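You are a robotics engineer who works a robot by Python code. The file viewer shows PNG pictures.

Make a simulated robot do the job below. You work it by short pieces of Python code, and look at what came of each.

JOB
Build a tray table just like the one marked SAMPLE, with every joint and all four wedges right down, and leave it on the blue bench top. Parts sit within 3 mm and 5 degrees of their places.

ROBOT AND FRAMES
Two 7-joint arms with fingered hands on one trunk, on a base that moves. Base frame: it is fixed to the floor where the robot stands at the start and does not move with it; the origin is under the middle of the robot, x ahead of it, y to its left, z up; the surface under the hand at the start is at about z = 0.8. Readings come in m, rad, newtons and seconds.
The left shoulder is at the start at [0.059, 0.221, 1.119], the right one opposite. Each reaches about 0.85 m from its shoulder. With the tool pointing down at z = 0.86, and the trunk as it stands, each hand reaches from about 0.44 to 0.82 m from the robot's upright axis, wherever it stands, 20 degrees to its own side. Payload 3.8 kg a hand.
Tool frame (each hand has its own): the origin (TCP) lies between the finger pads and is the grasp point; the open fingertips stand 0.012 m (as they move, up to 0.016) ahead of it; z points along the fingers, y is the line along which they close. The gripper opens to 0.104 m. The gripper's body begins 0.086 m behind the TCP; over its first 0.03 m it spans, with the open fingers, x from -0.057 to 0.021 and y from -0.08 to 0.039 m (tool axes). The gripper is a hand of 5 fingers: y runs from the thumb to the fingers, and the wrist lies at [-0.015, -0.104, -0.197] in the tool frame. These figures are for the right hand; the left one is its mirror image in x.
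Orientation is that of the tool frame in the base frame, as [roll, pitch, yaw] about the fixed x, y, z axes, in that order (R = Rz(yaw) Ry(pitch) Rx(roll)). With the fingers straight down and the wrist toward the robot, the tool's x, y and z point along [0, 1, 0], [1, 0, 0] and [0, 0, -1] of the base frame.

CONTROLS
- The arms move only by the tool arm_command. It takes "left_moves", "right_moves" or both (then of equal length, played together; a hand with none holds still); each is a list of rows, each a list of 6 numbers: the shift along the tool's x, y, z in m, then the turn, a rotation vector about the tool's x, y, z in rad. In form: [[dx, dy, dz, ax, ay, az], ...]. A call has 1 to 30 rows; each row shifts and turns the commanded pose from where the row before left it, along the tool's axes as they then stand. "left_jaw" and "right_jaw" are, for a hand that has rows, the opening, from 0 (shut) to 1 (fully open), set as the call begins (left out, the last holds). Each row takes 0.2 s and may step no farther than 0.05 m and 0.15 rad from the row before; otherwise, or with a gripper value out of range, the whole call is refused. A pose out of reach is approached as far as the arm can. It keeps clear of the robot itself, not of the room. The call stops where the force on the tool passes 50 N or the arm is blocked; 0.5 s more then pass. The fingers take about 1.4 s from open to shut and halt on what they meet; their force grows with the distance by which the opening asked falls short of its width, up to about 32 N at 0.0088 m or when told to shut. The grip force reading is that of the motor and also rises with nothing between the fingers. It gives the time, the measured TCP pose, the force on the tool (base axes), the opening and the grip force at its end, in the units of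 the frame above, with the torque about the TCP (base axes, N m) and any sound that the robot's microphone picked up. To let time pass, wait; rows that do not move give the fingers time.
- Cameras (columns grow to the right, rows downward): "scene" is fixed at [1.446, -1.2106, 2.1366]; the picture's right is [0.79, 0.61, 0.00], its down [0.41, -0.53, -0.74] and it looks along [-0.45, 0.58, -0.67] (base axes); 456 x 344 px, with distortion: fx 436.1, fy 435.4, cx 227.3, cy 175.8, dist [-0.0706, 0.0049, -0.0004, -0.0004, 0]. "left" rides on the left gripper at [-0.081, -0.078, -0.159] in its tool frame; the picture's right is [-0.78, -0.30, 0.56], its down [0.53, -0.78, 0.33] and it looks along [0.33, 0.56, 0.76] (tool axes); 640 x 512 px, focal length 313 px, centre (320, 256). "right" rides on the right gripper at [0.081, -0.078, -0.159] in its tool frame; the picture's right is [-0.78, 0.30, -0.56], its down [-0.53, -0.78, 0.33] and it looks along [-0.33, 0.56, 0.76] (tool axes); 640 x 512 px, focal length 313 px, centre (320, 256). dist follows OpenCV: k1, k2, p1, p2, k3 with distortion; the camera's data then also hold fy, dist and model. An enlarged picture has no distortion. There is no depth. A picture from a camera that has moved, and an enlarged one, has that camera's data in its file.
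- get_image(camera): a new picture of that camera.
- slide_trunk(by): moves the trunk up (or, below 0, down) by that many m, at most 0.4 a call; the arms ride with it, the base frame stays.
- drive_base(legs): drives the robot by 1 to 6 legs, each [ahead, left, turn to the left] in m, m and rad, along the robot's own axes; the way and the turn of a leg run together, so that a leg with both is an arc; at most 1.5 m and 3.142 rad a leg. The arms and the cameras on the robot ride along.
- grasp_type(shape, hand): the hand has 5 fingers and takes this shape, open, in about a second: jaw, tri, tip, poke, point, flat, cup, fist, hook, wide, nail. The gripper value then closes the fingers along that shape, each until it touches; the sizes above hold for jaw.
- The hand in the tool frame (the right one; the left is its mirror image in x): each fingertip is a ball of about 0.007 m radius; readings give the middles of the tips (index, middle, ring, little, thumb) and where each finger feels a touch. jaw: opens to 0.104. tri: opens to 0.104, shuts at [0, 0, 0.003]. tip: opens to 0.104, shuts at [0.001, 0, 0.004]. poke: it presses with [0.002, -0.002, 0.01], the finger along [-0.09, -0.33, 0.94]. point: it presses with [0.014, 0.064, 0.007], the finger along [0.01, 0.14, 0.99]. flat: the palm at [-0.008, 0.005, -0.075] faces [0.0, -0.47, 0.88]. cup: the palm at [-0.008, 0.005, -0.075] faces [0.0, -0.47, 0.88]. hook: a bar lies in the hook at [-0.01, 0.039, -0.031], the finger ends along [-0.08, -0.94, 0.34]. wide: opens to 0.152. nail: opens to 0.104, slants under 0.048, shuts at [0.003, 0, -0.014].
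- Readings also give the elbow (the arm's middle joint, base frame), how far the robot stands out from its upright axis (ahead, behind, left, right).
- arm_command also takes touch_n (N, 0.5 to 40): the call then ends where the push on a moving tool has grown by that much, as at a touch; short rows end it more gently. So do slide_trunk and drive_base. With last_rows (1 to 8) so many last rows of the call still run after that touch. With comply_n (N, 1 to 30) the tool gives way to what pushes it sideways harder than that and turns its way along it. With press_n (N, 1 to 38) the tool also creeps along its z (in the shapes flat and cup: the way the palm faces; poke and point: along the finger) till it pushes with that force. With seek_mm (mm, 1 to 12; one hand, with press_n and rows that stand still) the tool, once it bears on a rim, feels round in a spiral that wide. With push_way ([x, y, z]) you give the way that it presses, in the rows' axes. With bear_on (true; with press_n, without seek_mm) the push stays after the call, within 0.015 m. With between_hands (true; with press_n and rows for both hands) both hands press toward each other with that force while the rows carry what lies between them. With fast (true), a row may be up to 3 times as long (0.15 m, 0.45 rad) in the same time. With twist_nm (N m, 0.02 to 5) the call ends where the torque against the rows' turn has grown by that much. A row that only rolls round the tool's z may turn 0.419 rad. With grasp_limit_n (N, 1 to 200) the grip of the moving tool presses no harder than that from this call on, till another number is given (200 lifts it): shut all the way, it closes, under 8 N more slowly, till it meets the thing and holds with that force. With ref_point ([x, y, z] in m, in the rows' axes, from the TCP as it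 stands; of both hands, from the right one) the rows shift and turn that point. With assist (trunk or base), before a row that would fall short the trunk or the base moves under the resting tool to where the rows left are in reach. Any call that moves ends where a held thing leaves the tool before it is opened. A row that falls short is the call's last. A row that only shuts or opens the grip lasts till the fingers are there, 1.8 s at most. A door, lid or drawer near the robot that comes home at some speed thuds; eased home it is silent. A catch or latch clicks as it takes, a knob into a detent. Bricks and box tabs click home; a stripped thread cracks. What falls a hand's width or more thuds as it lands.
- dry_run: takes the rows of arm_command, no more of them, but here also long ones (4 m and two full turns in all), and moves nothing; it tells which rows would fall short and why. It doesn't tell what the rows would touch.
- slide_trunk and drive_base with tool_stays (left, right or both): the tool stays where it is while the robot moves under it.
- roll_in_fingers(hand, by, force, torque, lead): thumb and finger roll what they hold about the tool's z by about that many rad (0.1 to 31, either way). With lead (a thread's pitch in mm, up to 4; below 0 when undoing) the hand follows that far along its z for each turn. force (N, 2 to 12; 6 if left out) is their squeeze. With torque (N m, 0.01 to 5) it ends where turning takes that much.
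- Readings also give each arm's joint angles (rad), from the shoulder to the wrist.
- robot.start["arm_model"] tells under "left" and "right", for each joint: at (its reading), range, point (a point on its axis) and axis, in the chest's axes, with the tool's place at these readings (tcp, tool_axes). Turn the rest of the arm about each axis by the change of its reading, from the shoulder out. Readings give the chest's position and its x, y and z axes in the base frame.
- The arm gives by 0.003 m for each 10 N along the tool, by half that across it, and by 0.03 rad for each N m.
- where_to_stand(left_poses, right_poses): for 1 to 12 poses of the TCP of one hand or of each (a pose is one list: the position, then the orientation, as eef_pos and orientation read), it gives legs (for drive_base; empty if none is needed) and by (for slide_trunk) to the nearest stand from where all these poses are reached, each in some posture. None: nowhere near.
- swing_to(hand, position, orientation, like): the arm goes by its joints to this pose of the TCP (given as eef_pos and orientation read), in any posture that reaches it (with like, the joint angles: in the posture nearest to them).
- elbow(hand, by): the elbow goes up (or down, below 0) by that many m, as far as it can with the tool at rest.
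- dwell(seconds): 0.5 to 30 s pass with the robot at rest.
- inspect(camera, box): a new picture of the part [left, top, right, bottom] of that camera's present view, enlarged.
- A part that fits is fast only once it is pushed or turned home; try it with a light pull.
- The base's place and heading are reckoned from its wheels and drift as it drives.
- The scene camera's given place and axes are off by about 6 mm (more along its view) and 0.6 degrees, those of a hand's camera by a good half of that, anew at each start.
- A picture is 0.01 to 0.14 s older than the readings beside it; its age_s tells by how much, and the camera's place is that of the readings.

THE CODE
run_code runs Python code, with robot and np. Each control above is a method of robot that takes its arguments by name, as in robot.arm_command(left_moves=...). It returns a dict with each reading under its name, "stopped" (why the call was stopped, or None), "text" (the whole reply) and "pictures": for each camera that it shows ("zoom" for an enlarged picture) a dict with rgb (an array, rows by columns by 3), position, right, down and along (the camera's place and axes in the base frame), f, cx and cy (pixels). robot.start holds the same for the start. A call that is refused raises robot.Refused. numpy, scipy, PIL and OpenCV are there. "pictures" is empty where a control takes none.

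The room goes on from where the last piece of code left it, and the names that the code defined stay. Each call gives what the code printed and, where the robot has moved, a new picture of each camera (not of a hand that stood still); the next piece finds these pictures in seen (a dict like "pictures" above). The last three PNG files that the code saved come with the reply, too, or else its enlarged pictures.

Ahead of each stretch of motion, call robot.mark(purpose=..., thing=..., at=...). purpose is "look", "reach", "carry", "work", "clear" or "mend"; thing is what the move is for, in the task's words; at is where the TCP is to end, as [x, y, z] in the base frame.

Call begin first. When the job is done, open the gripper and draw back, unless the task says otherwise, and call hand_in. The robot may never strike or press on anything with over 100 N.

Request:
begin()

```text
The code runs in /workdir/runs/start0.
time: 0.0
left_eef_pos: [0.5188, 0.1232, 1.0879]
left_orientation: [-3.139, 0.001, 1.569]
left_contact_force: [0.5, -0.1, -0.6]
left_ft_torque: [0.02, 0.0, -0.02]
left_opening: 0.1036
left_grip_force: 0.0
left_shape: jaw
left_fingertips: [[-0.0061, 0.0584, 0.0036], [0.011, 0.0593, 0.0039], [0.028, 0.0602, -0.0003], [0.0437, 0.0569, -0.019], [0.0008, -0.0591, 0.0022]]
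left_joint angles: [1.41, 0.531, -0.665, 1.937, 0.841, -2.011, 0.846]
left_elbow: [0.3136, 0.3509, 1.0565]
right_eef_pos: [0.5234, -0.2832, 1.1273]
right_orientation: [3.141, 0.001, 1.571]
right_contact_force: [-0.5, 0.2, 0.3]
right_ft_torque: [0.02, 0.0, -0.01]
right_opening: 0.1036
right_grip_force: 0.0
right_shape: jaw
right_fingertips: [[0.0058, 0.0578, 0.003], [-0.011, 0.0585, 0.0045], [-0.0278, 0.0581, -0.0001], [-0.0427, 0.0567, -0.0189], [-0.0001, -0.0589, 0.0016]]
right_joint angles: [-0.086, 2.178, 0.583, 1.852, 1.84, -1.093, 0.639]
right_elbow: [0.1271, -0.4511, 1.287]
trunk travel left (down, up): [-0.2, 0.256]
robot x, y, heading: [-0.0017, 0.0015, 0.004]
stands out: [0.599, 0.316, 0.429, 0.531]
chest position: [0.0194, -0.0005, 1.1255]
chest axes: [[0.9851, 0.0, -0.1722], [0.0, 1.0, 0.0], [0.1722, 0.0, 0.9851]]
at 0 s; pictures: scene, right, left
```

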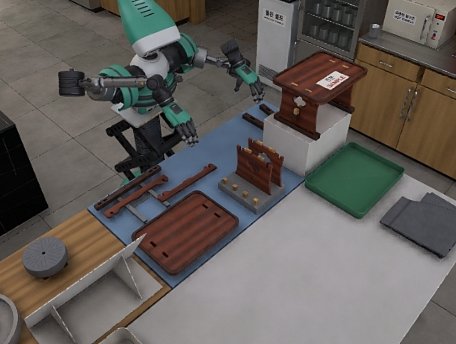

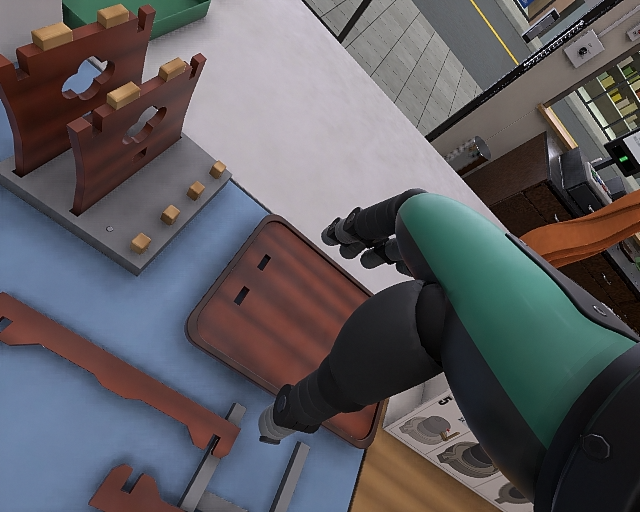

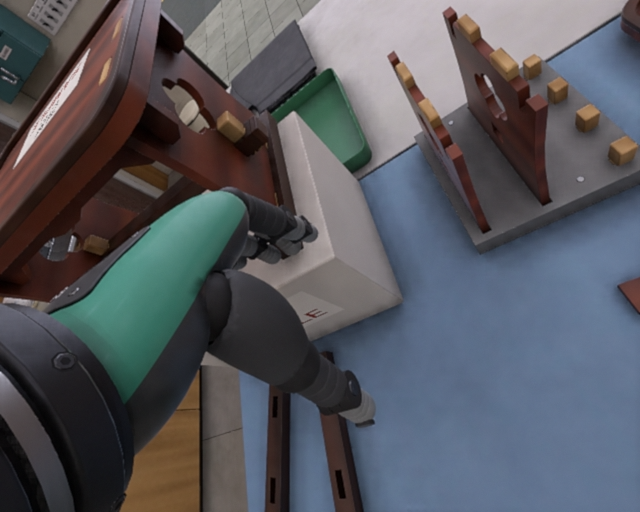

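```python
import cv2, json
from PIL import Image
print(robot.start.keys())
print(json.dumps(robot.start["arm_model"])[:3000])
for k,v in robot.start['pictures'].items():
    print(k,{a:(b if a!='rgb' else b.shape) for a,b in v.items()})
def save(p,name,scale=1):
    im=Image.fromarray(p['rgb'] if isinstance(p,dict) else p)
    if scale!=1: im=im.resize((int(im.width*scale),int(im.height*scale)),Image.LANCZOS)
    im.save(name)
r=robot.inspect(camera='scene',box=[255,40,375,150]); z1=r['pictures']['zoom']; print({a:(b if a!='rgb' else b.shape) for a,b in z1.items()})
r=robot.inspect(camera='scene',box=[80,150,250,285]); z2=r['pictures']['zoom']
r=robot.inspect(camera='scene',box=[200,120,310,225]); z3=r['pictures']['zoom']
```

```text
dict_keys(['stopped', 'text', 'time', 'left_eef_pos', 'left_orientation', 'left_contact_force', 'left_ft_torque', 'left_opening', 'left_grip_force', 'left_shape', 'left_fingertips', 'left_joint angles', 'left_elbow', 'right_eef_pos', 'right_orientation', 'right_contact_force', 'right_ft_torque', 'right_opening', 'right_grip_force', 'right_shape', 'right_fingertips', 'right_joint angles', 'right_elbow', 'trunk travel left (down, up)', 'robot x, y, heading', 'stands out', 'chest position', 'chest axes', 'pictures', 'arm_model'])
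{"left": {"at": [1.41075, 0.53075, -0.66462, 1.93679, 0.84125, -2.0101, 0.84666], "range": [[-1.15192, 2.96706], [-0.40143, 2.56563], [-2.56563, 2.56563], [0.03491, 2.51327], [-2.86234, 2.86234], [-2.00713, 2.00713], [-3.00197, 3.00197]], "point": [[0.0397, 0.1521, 0.0002], [0.0397, 0.2211, 0.0002], [0.1143, 0.2655, -0.0118], [0.3011, 0.3532, -0.0183], [0.3397, 0.2904, 0.062], [0.362, 0.1393, 0.2245], [0.4021, 0.1393, 0.1869]], "axis": [[0.0, -1.0, 0.0], [0.159, 0.0, 0.9873], [-0.8515, -0.5061, 0.1372], [0.2953, -0.6789, -0.6722], [-0.0999, 0.6778, -0.7284], [-0.5116, -0.6629, -0.5467], [-0.7299, -0.0004, 0.6835]], "slides": [false, false, false, false, false, false, false], "tcp": [0.4987, 0.1243, 0.0481], "tool_axes": [[-0.0007, 1.0, -0.0001], [0.9852, 0.0007, 0.1716], [0.1716, 0.0, -0.9852]]}, "right": {"at": [-0.085, 2.17887, 0.58294, 1.8511, 1.83888, -1.09327, 0.63897], "range": [[-1.15192, 2.96706], [-0.40143, 2.56563], [-2.56563, 2.56563], [0.03491, 2.51327], [-2.86234, 2.86234], [-2.00713, 2.00713], [-3.00197, 3.00197]], "point": [[0.0397, -0.152, 0.0002], [0.0397, -0.2211, 0.0002], [0.0439, -0.293, 0.0501], [0.0795, -0.4514, 0.1777], [0.1744, -0.4166, 0.2187], [0.3579, -0.2986, 0.2649], [0.3981, -0.2986, 0.2274]], "axis": [[0.0, -1.0, 0.0], [-0.9964, 0.0, 0.0846], [0.0483, -0.8207, 0.5693], [-0.4905, 0.477, 0.7293], [0.8228, 0.5292, 0.2072], [0.4067, -0.803, 0.4356], [0.7307, -0.0003, -0.6827]], "slides": [false, false, false, false, false, false, false], "tcp": [0.4948, -0.2837, 0.0887], "tool_axes": [[0.0006, 1.0, 0.0002], [0.985, -0.0006, 0.1727], [0.1727, 0.0001, -0.985]]}}
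scene {'position': array([ 1.446 , -1.2106,  2.1366]), 'right': array([0.7895, 0.6138, 0.    ]), 'down': array([ 0.4135, -0.5318, -0.7391]), 'along': array([-0.4536,  0.5835, -0.6736]), 'f': 436.1, 'cx': 227.3, 'cy': 175.8, 'fy': 435.4, 'dist': array([-0.0706,  0.0049, -0.0004, -0.0004,  0.    ]), 'model': 'radial', 'age_s': 0.099, 'rgb': (344, 456, 3)}
right {'position': array([ 0.446 , -0.2017,  1.2861]), 'right': array([ 0.2965, -0.776 ,  0.5567]), 'down': array([-0.777, -0.535, -0.332]), 'along': array([ 0.5554, -0.3341, -0.7616]), 'f': 312.8, 'cx': 320.0, 'cy': 256.0, 'age_s': 0.094, 'rgb': (512, 640, 3)}
left {'position': array([0.4426, 0.0446, 1.2459]), 'right': array([-0.2972, -0.7761, -0.5562]), 'down': array([-0.7778,  0.5346, -0.3304]), 'along': array([ 0.5538,  0.3345, -0.7625]), 'f': 312.8, 'cx': 320.0, 'cy': 256.0, 'age_s': 0.1, 'rgb': (512, 640, 3)}
{'position': array([ 1.446 , -1.2106,  2.1366]), 'right': array([0.7895, 0.6138, 0.    ]), 'down': array([ 0.4135, -0.5318, -0.7391]), 'along': array([-0.4536,  0.5835, -0.6736]), 'f': 1347.7, 'cx': -46.7, 'cy': 426.6, 'age_s': 0.099, 'rgb': (347, 456, 3)}
at 0 s; pictures: 002_zoom.png, 003_zoom.png, 004_zoom.png
```

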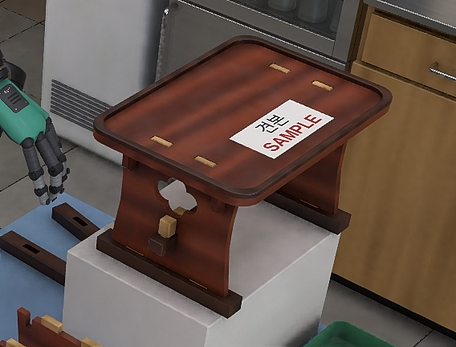

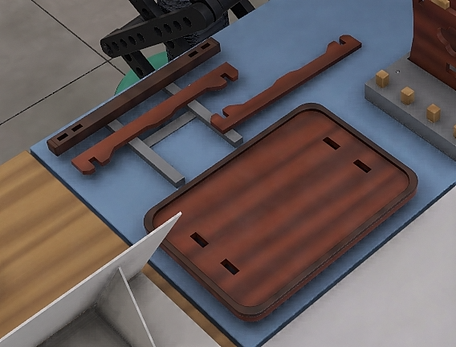

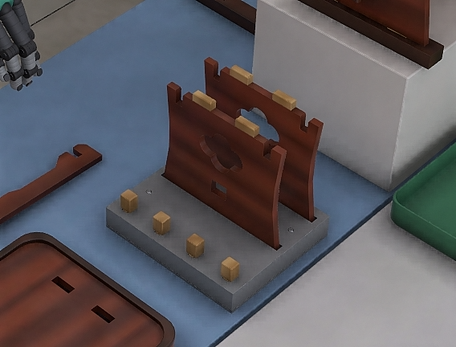

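```python
Z={}
def zoom(cam,box,name,scale=2):
    r=robot.inspect(camera=cam,box=box); z=r['pictures']['zoom']; Z[name]=z; save(z,name+'.png',scale); return z
zoom('scene',[268,70,344,127],'s1')
zoom('scene',[305,50,381,107],'s2')
zoom('scene',[230,90,306,147],'s3')
```

```text
at 0 s; pictures: s1.png, s2.png, s3.png
```

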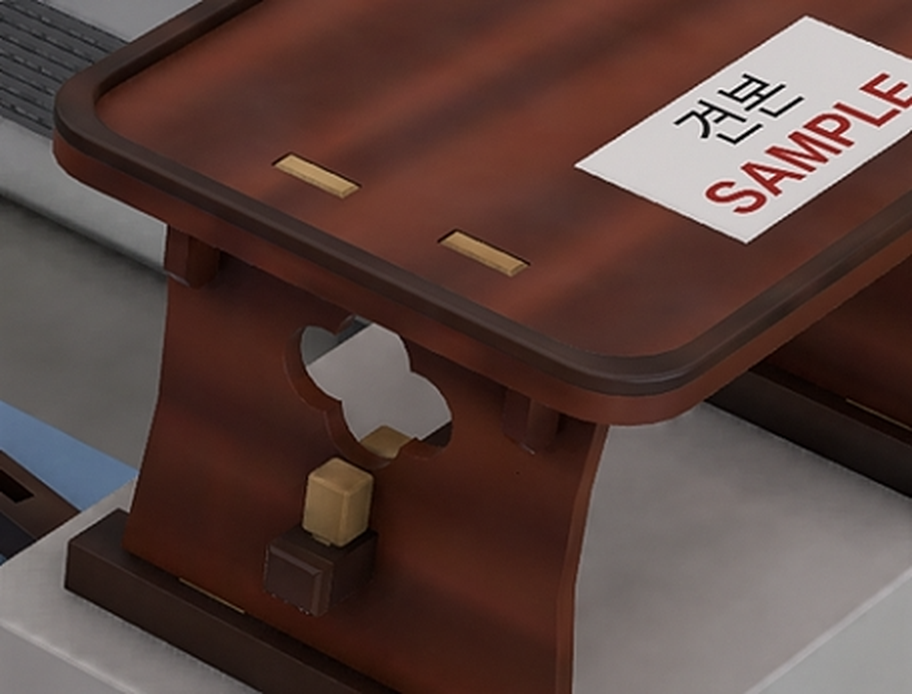

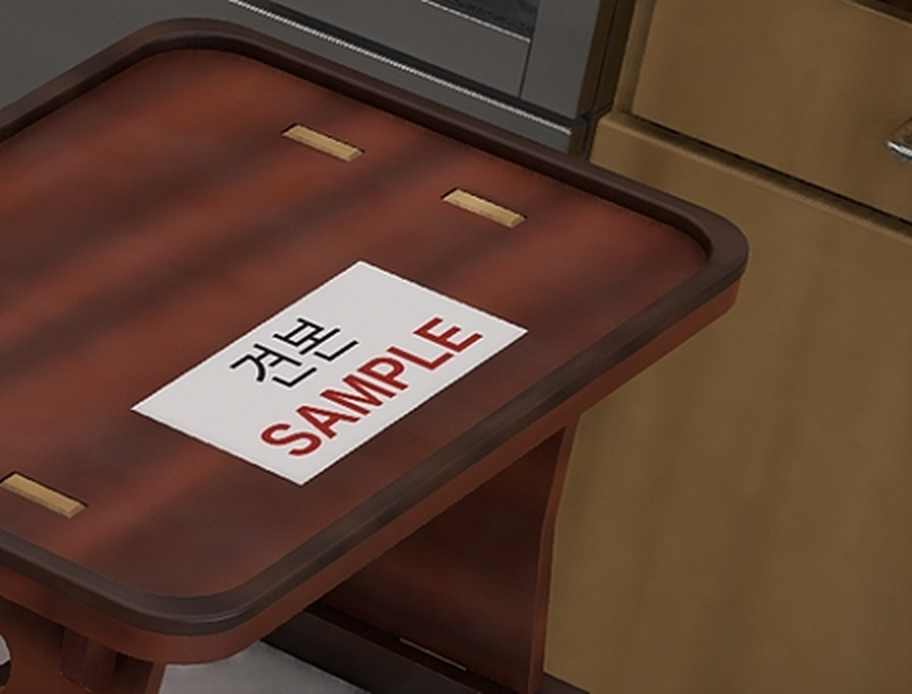

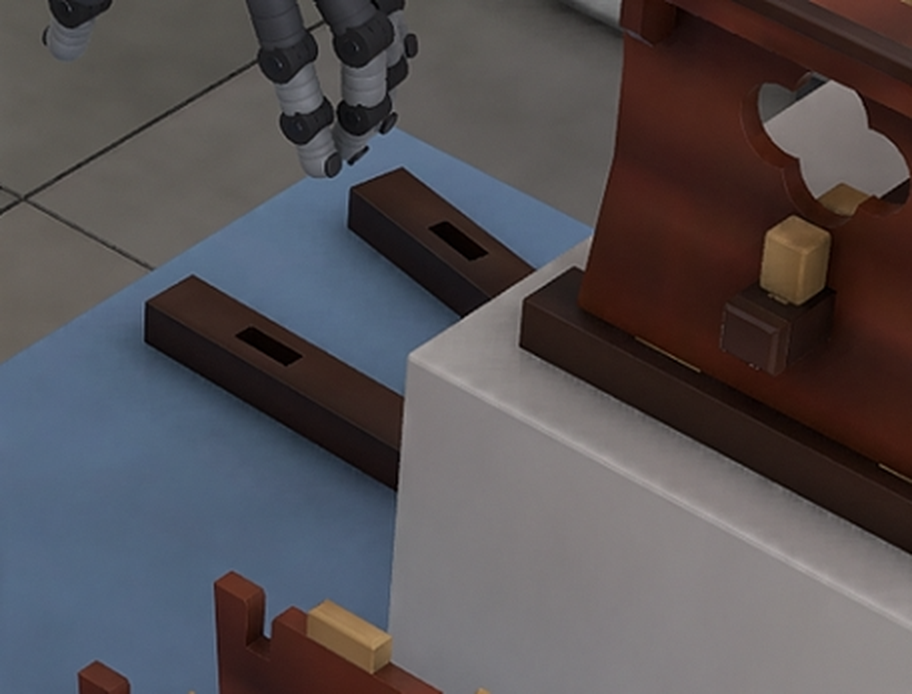

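```python
zoom('left',[0,0,320,256],'l1',1.6)
zoom('left',[0,130,200,320],'l2',1.6)
zoom('left',[140,40,300,200],'l3',1.6)
```

```text
at 0 s; pictures: l1.png, l2.png, l3.png
```

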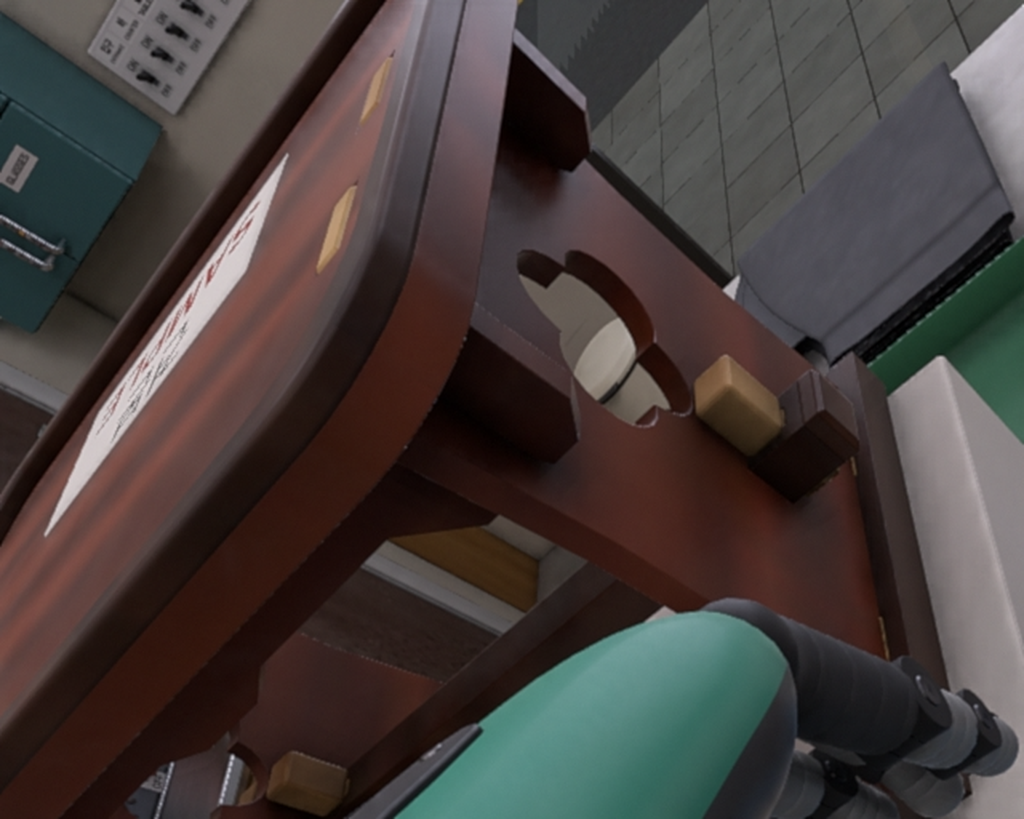

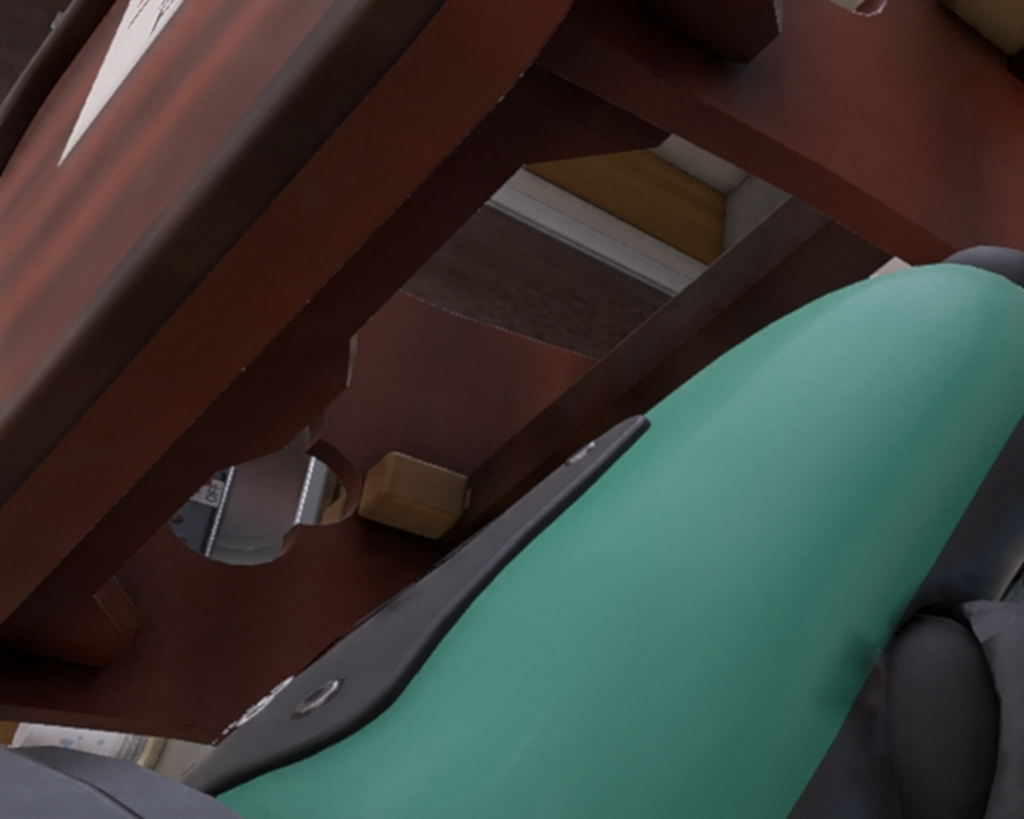

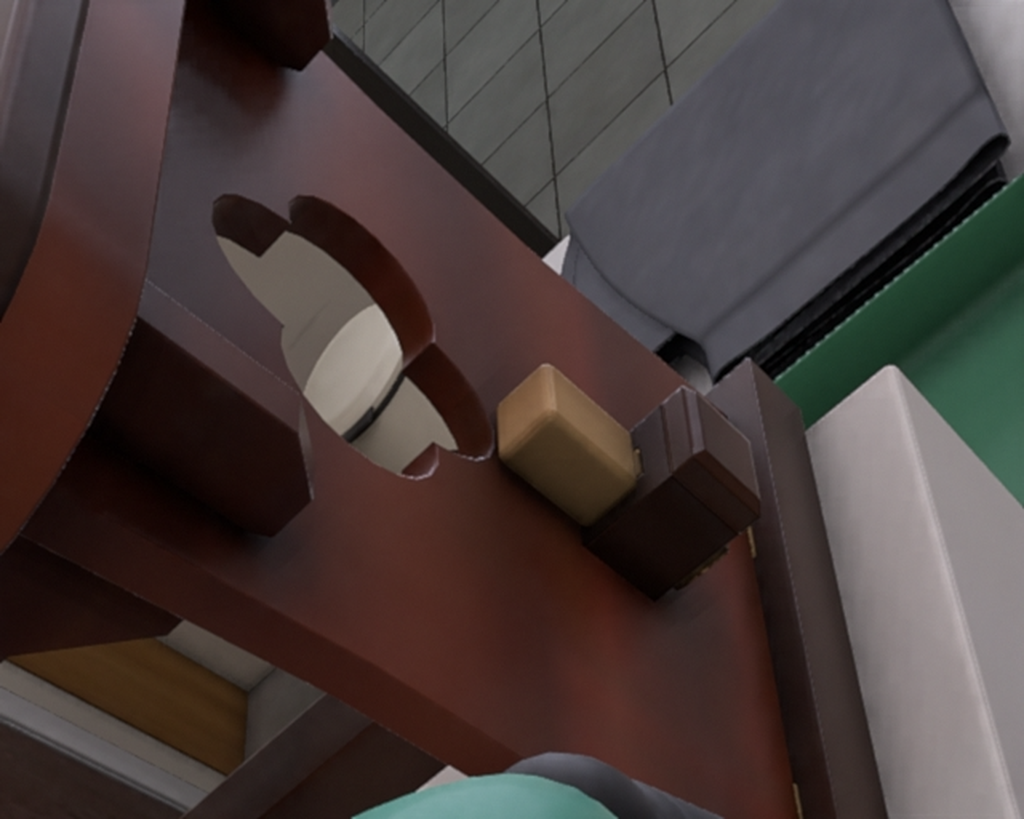

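```python
zoom('scene',[88,160,164,217],'s4')
zoom('scene',[100,180,176,237],'s5')
zoom('scene',[150,155,226,212],'s6')
```

```text
at 0 s; pictures: s4.png, s5.png, s6.png
```

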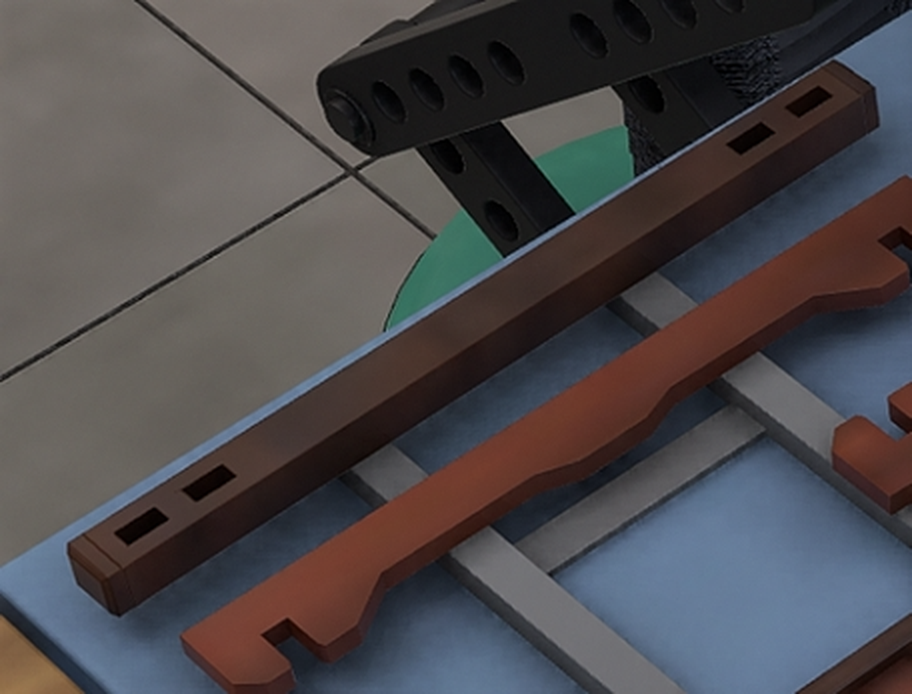

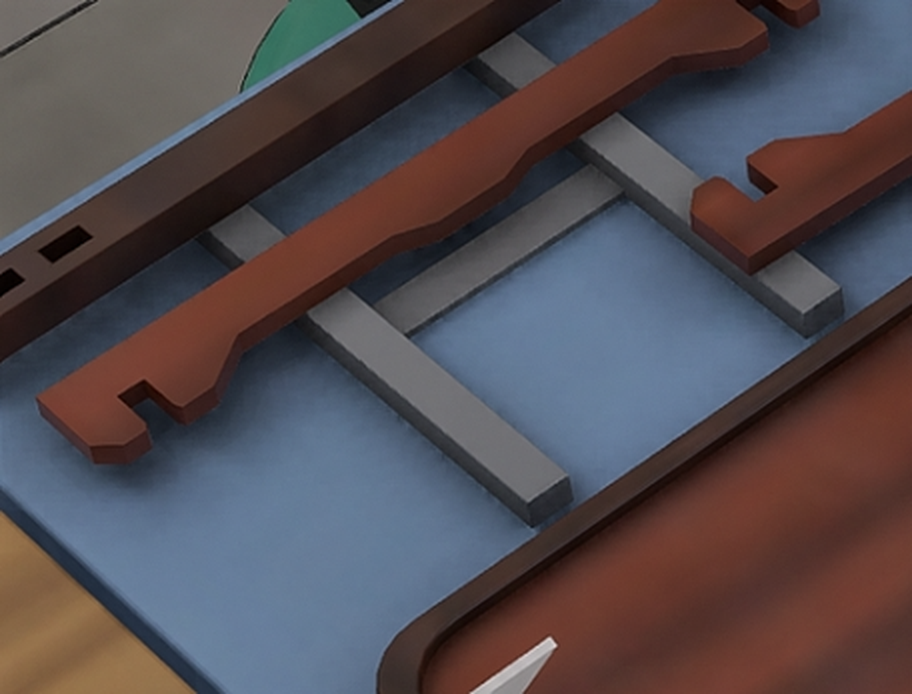

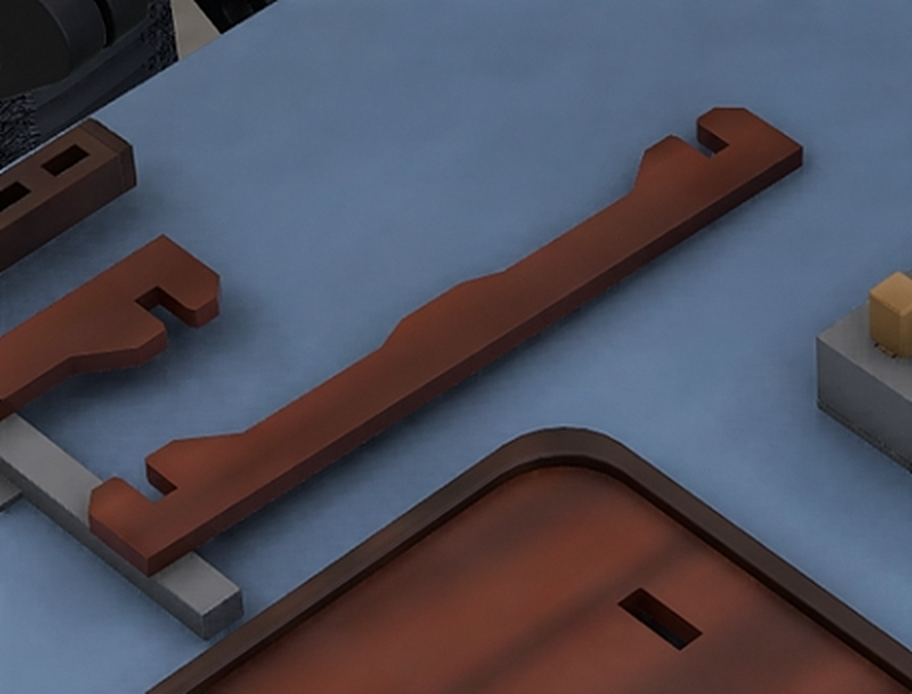

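```python
zoom('right',[0,0,256,280],'r1',1.8)
zoom('right',[0,270,320,512],'r2',1.6)
zoom('left',[380,0,640,260],'l4',1.8)
```

```text
at 0 s; pictures: r1.png, r2.png, l4.png
```

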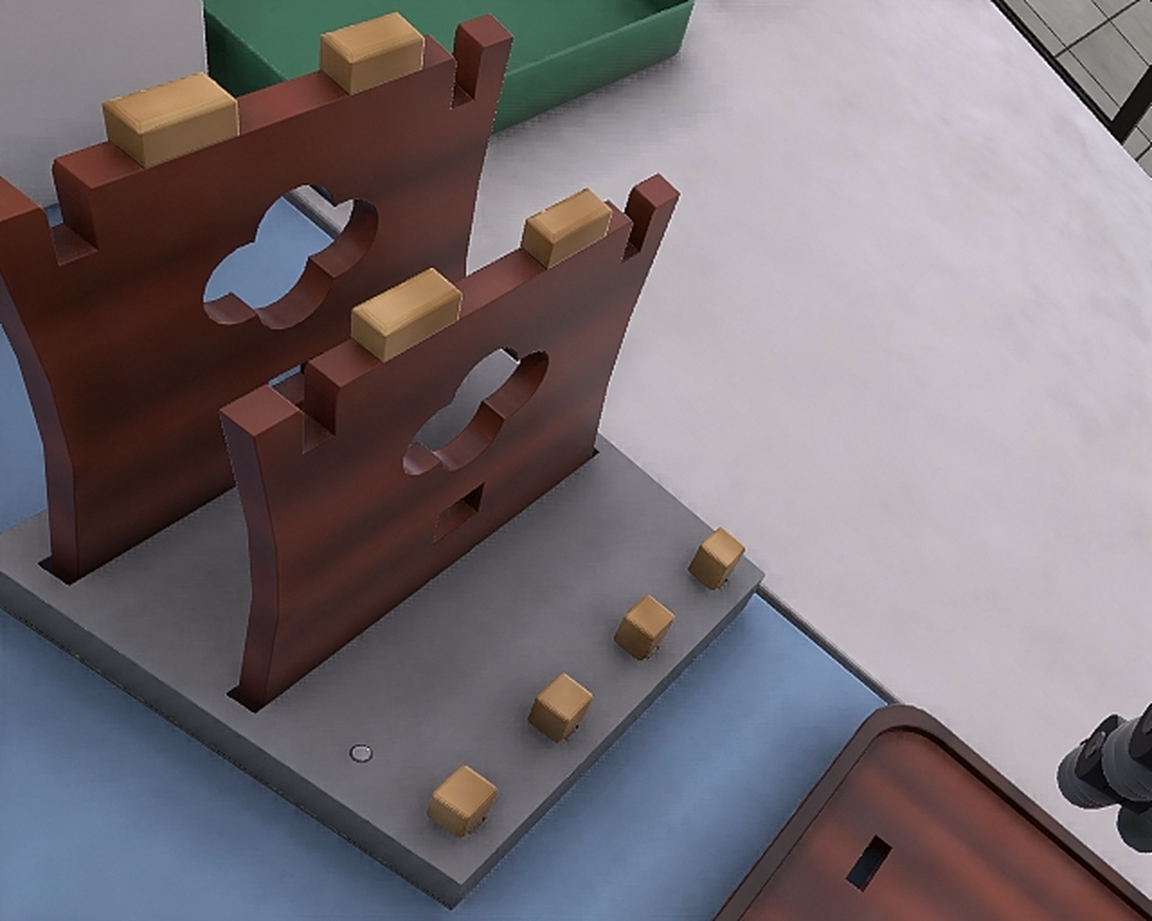

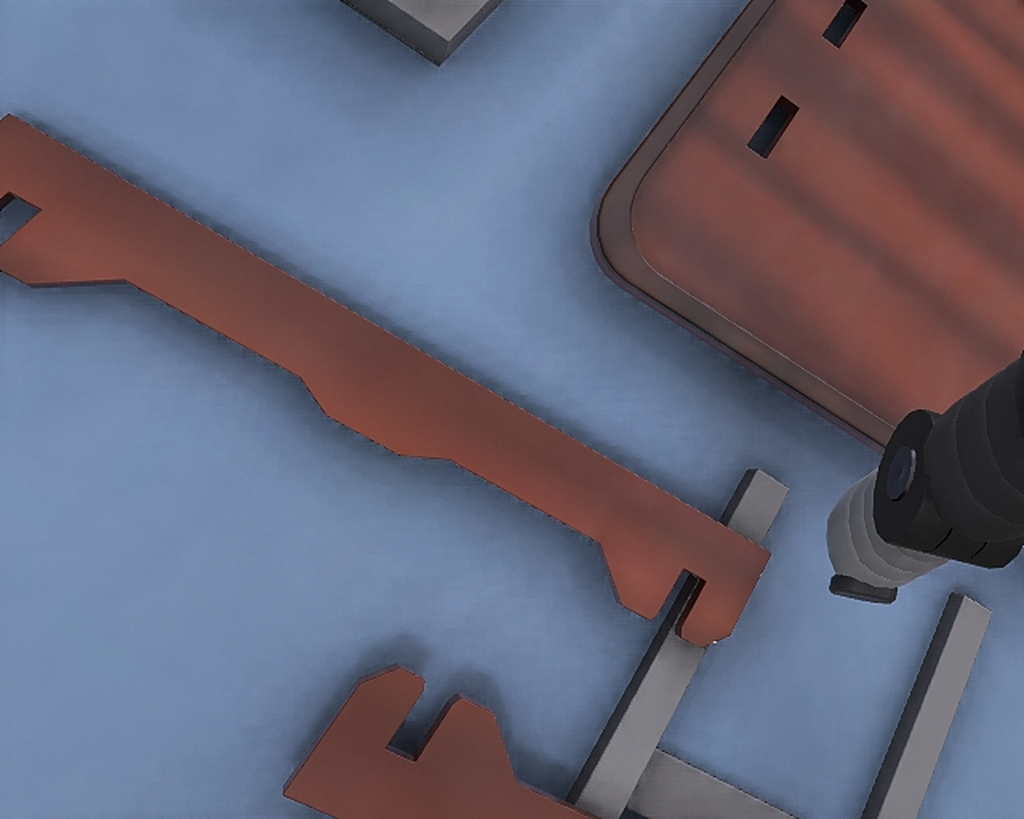

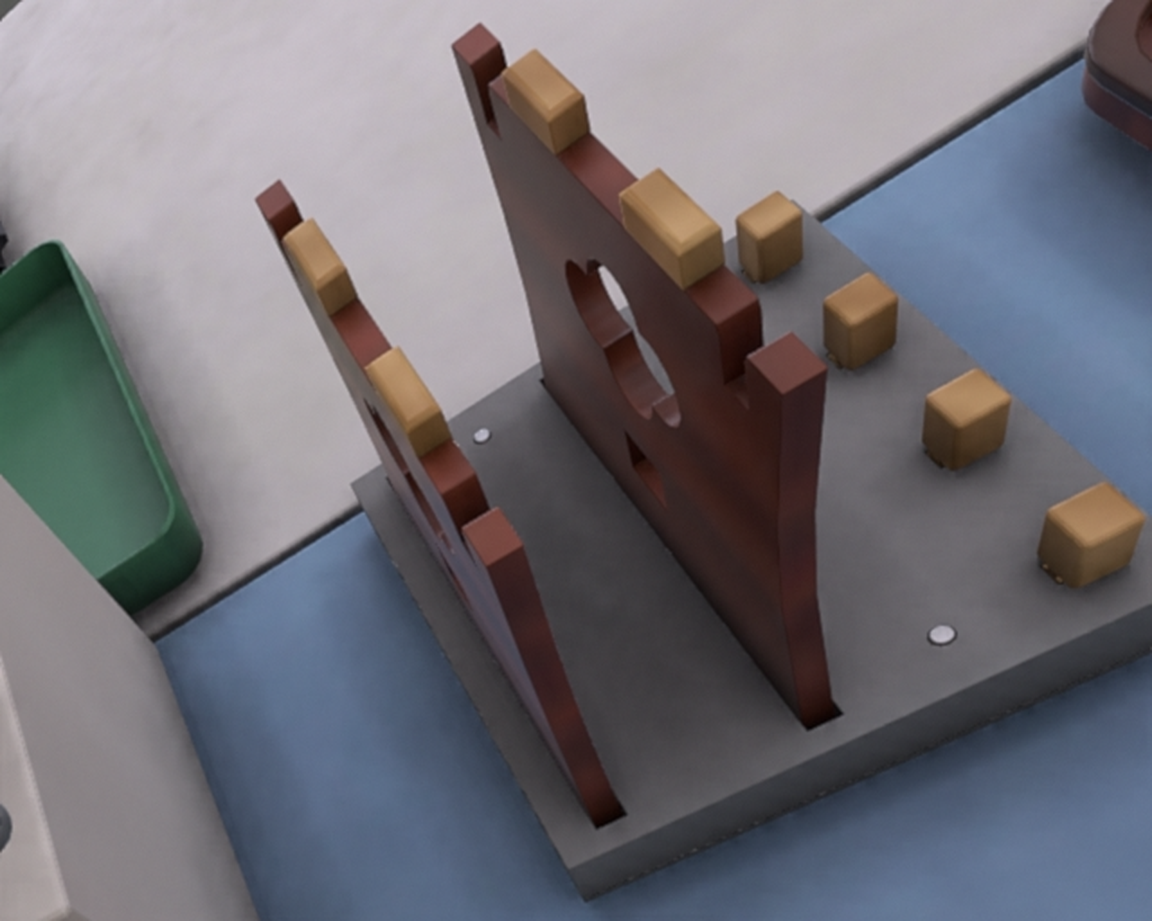

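```python
from scipy.spatial.transform import Rotation as Rot
from scipy.optimize import least_squares
np.set_printoptions(precision=4,suppress=True,linewidth=150)
def camR(p): return np.stack([p['right'],p['down'],p['along']],1)
def proj(p,X):
    X=np.asarray(X,float); c=(X-p['position'])@camR(p)
    x=c[...,0]/c[...,2]; y=c[...,1]/c[...,2]
    if 'dist' in p and p.get('dist') is not None:
        k1,k2,p1,p2,k3=p['dist']; r2=x*x+y*y; s=1+k1*r2+k2*r2*r2+k3*r2**3
        x,y=x*s+2*p1*x*y+p2*(r2+2*x*x), y*s+p1*(r2+2*y*y)+2*p2*x*y
    return np.stack([p['f']*x+p['cx'],p.get('fy',p['f'])*y+p['cy']],-1)
def ray(p,uv):
    u,v=uv; x=(u-p['cx'])/p['f']; y=(v-p['cy'])/p.get('fy',p['f'])
    if 'dist' in p and p.get('dist') is not None:
        q=cv2.undistortPoints(np.array([[[x,y]]],float),np.eye(3),np.array(p['dist'],float)); x,y=q[0,0]
    d=camR(p)@np.array([x,y,1.]); return d/np.linalg.norm(d)
def onz(p,uv,z):
    d=ray(p,uv); return p['position']+d*(z-p['position'][2])/d[2]
def onplane(p,uv,P0,n):
    d=ray(p,uv); n=np.array(n,float); return p['position']+d*((np.array(P0)-p['position'])@n)/(d@n)
def tri(obs):
    A=np.zeros((3,3)); b=np.zeros(3)
    for p,uv in obs:
        d=ray(p,uv); M=np.eye(3)-np.outer(d,d); A+=M; b+=M@p['position']
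    X=np.linalg.solve(A,b)
    return X,[float(np.linalg.norm(np.cross(X-p['position'],ray(p,uv)))) for p,uv in obs]
def ortho(p,x0,x1,y0,y1,z,res=0.001,grid=0.05):
    # picture: up = +x, left = +y
    xs=np.arange(x1,x0,-res); ys=np.arange(y1,y0,-res)
    Y,X=np.meshgrid(ys,xs); P=np.stack([X,Y,np.full_like(X,z)],-1)
    uv=proj(p,P).astype(np.float32)
    im=cv2.remap(p['rgb'],uv[...,0],uv[...,1],cv2.INTER_CUBIC)
    im[((P-p['position'])@p['along'])<0.01]=0
    if grid:
        ov=im.copy()
        for x in np.arange(np.ceil(x0/grid)*grid,x1,grid):
            r=int(round((x1-x)/res)); cv2.line(ov,(0,r),(im.shape[1],r),(255,255,0),1); cv2.putText(im,'%.2f'%x,(2,r-2),0,0.4,(255,255,255),1)
        for y in np.arange(np.ceil(y0/grid)*grid,y1,grid):
            c=int(round((y1-y)/res)); cv2.line(ov,(c,0),(c,im.shape[0]),(255,255,0),1); cv2.putText(im,'%.2f'%y,(c+2,12),0,0.4,(255,255,255),1)
        im=cv2.addWeighted(im,0.75,ov,0.25,0)
    return im
big=robot.inspect(camera='scene',box=[80,90,330,290])['pictures']['zoom']
print(big['rgb'].shape)
save(ortho(big,0.2,0.9,-0.8,0.6,0.8,0.0012),'o1.png')
S0=robot.start['pictures']
save(ortho(S0['right'],0.2,0.9,-0.8,0.6,0.8,0.0012),'o2.png')
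save(ortho(S0['left'],0.2,0.9,-0.8,0.6,0.8,0.0012),'o3.png')
```

```text
(347, 456, 3)
at 0 s; pictures: o1.png, o2.png, o3.png
```

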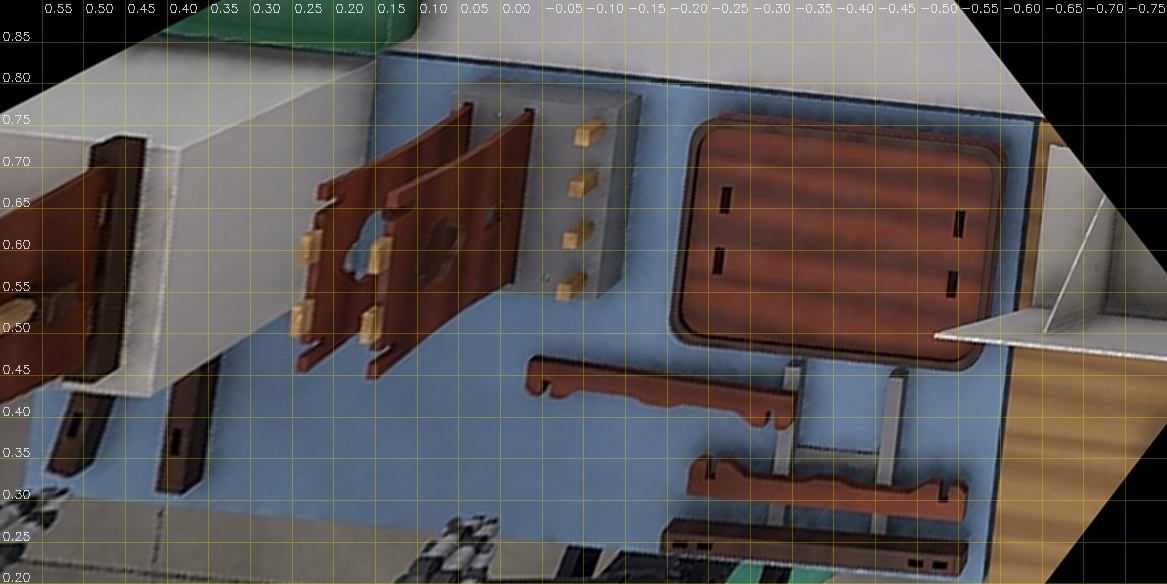

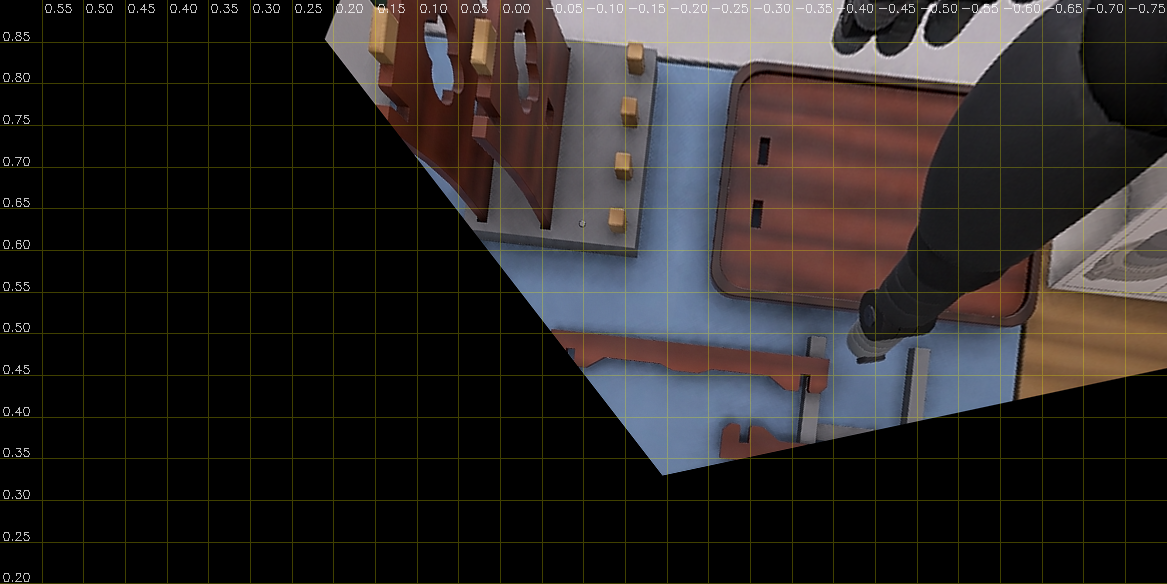

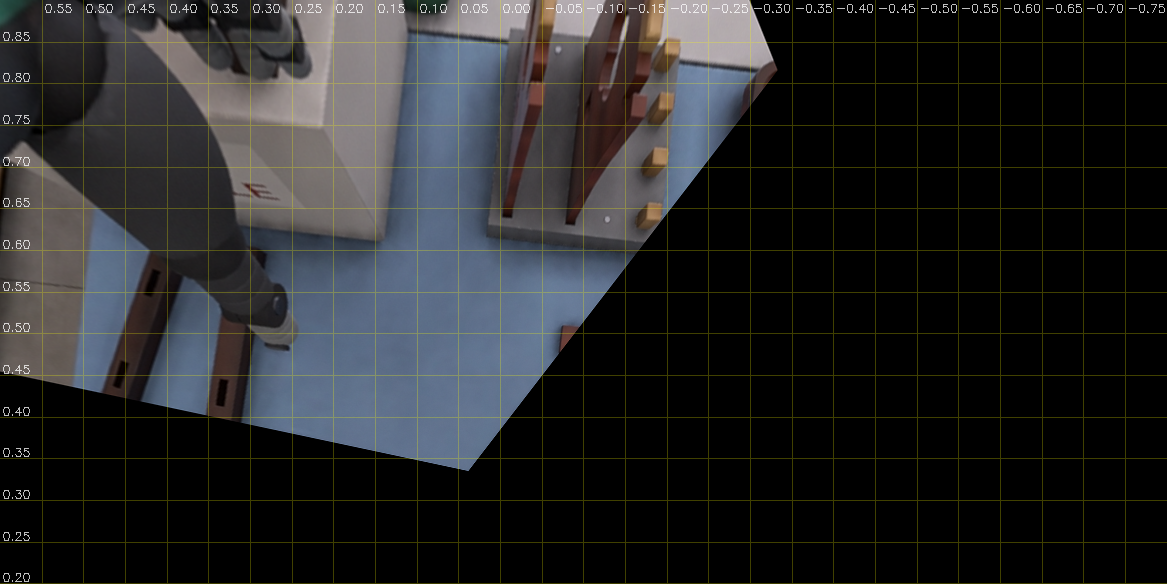

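```python
SC={}
def zoom(cam,box,name,scale=2):
    r=robot.inspect(camera=cam,box=box); z=r['pictures']['zoom']; 
    z=dict(z); im=cv2.resize(z['rgb'],None,fx=scale,fy=scale,interpolation=cv2.INTER_CUBIC)
    z['rgb']=im; z['f']*=scale; z['cx']=(z['cx']+0.5)*scale-0.5; z['cy']=(z['cy']+0.5)*scale-0.5
    Z[name]=z; save(z,name+'.png'); return z
def rescale(z,scale):
    z=dict(z); z['rgb']=cv2.resize(z['rgb'],None,fx=scale,fy=scale,interpolation=cv2.INTER_CUBIC)
    z['f']*=scale; z['cx']=(z['cx']+0.5)*scale-0.5; z['cy']=(z['cy']+0.5)*scale-0.5
    if 'fy' in z: z['fy']*=scale
    return z
for n,s in dict(s1=2,s2=2,s3=2,s4=2,s5=2,s6=2,l1=1.6,l2=1.6,l3=1.6,r1=1.8,r2=1.6,l4=1.8).items(): Z[n]=rescale(Z[n],s)
zoom('scene',[215,160,291,217],'s7',2.4)
zoom('scene',[222,130,298,187],'s8',2.4)
```

```text
at 0 s; pictures: s7.png, s8.png
```

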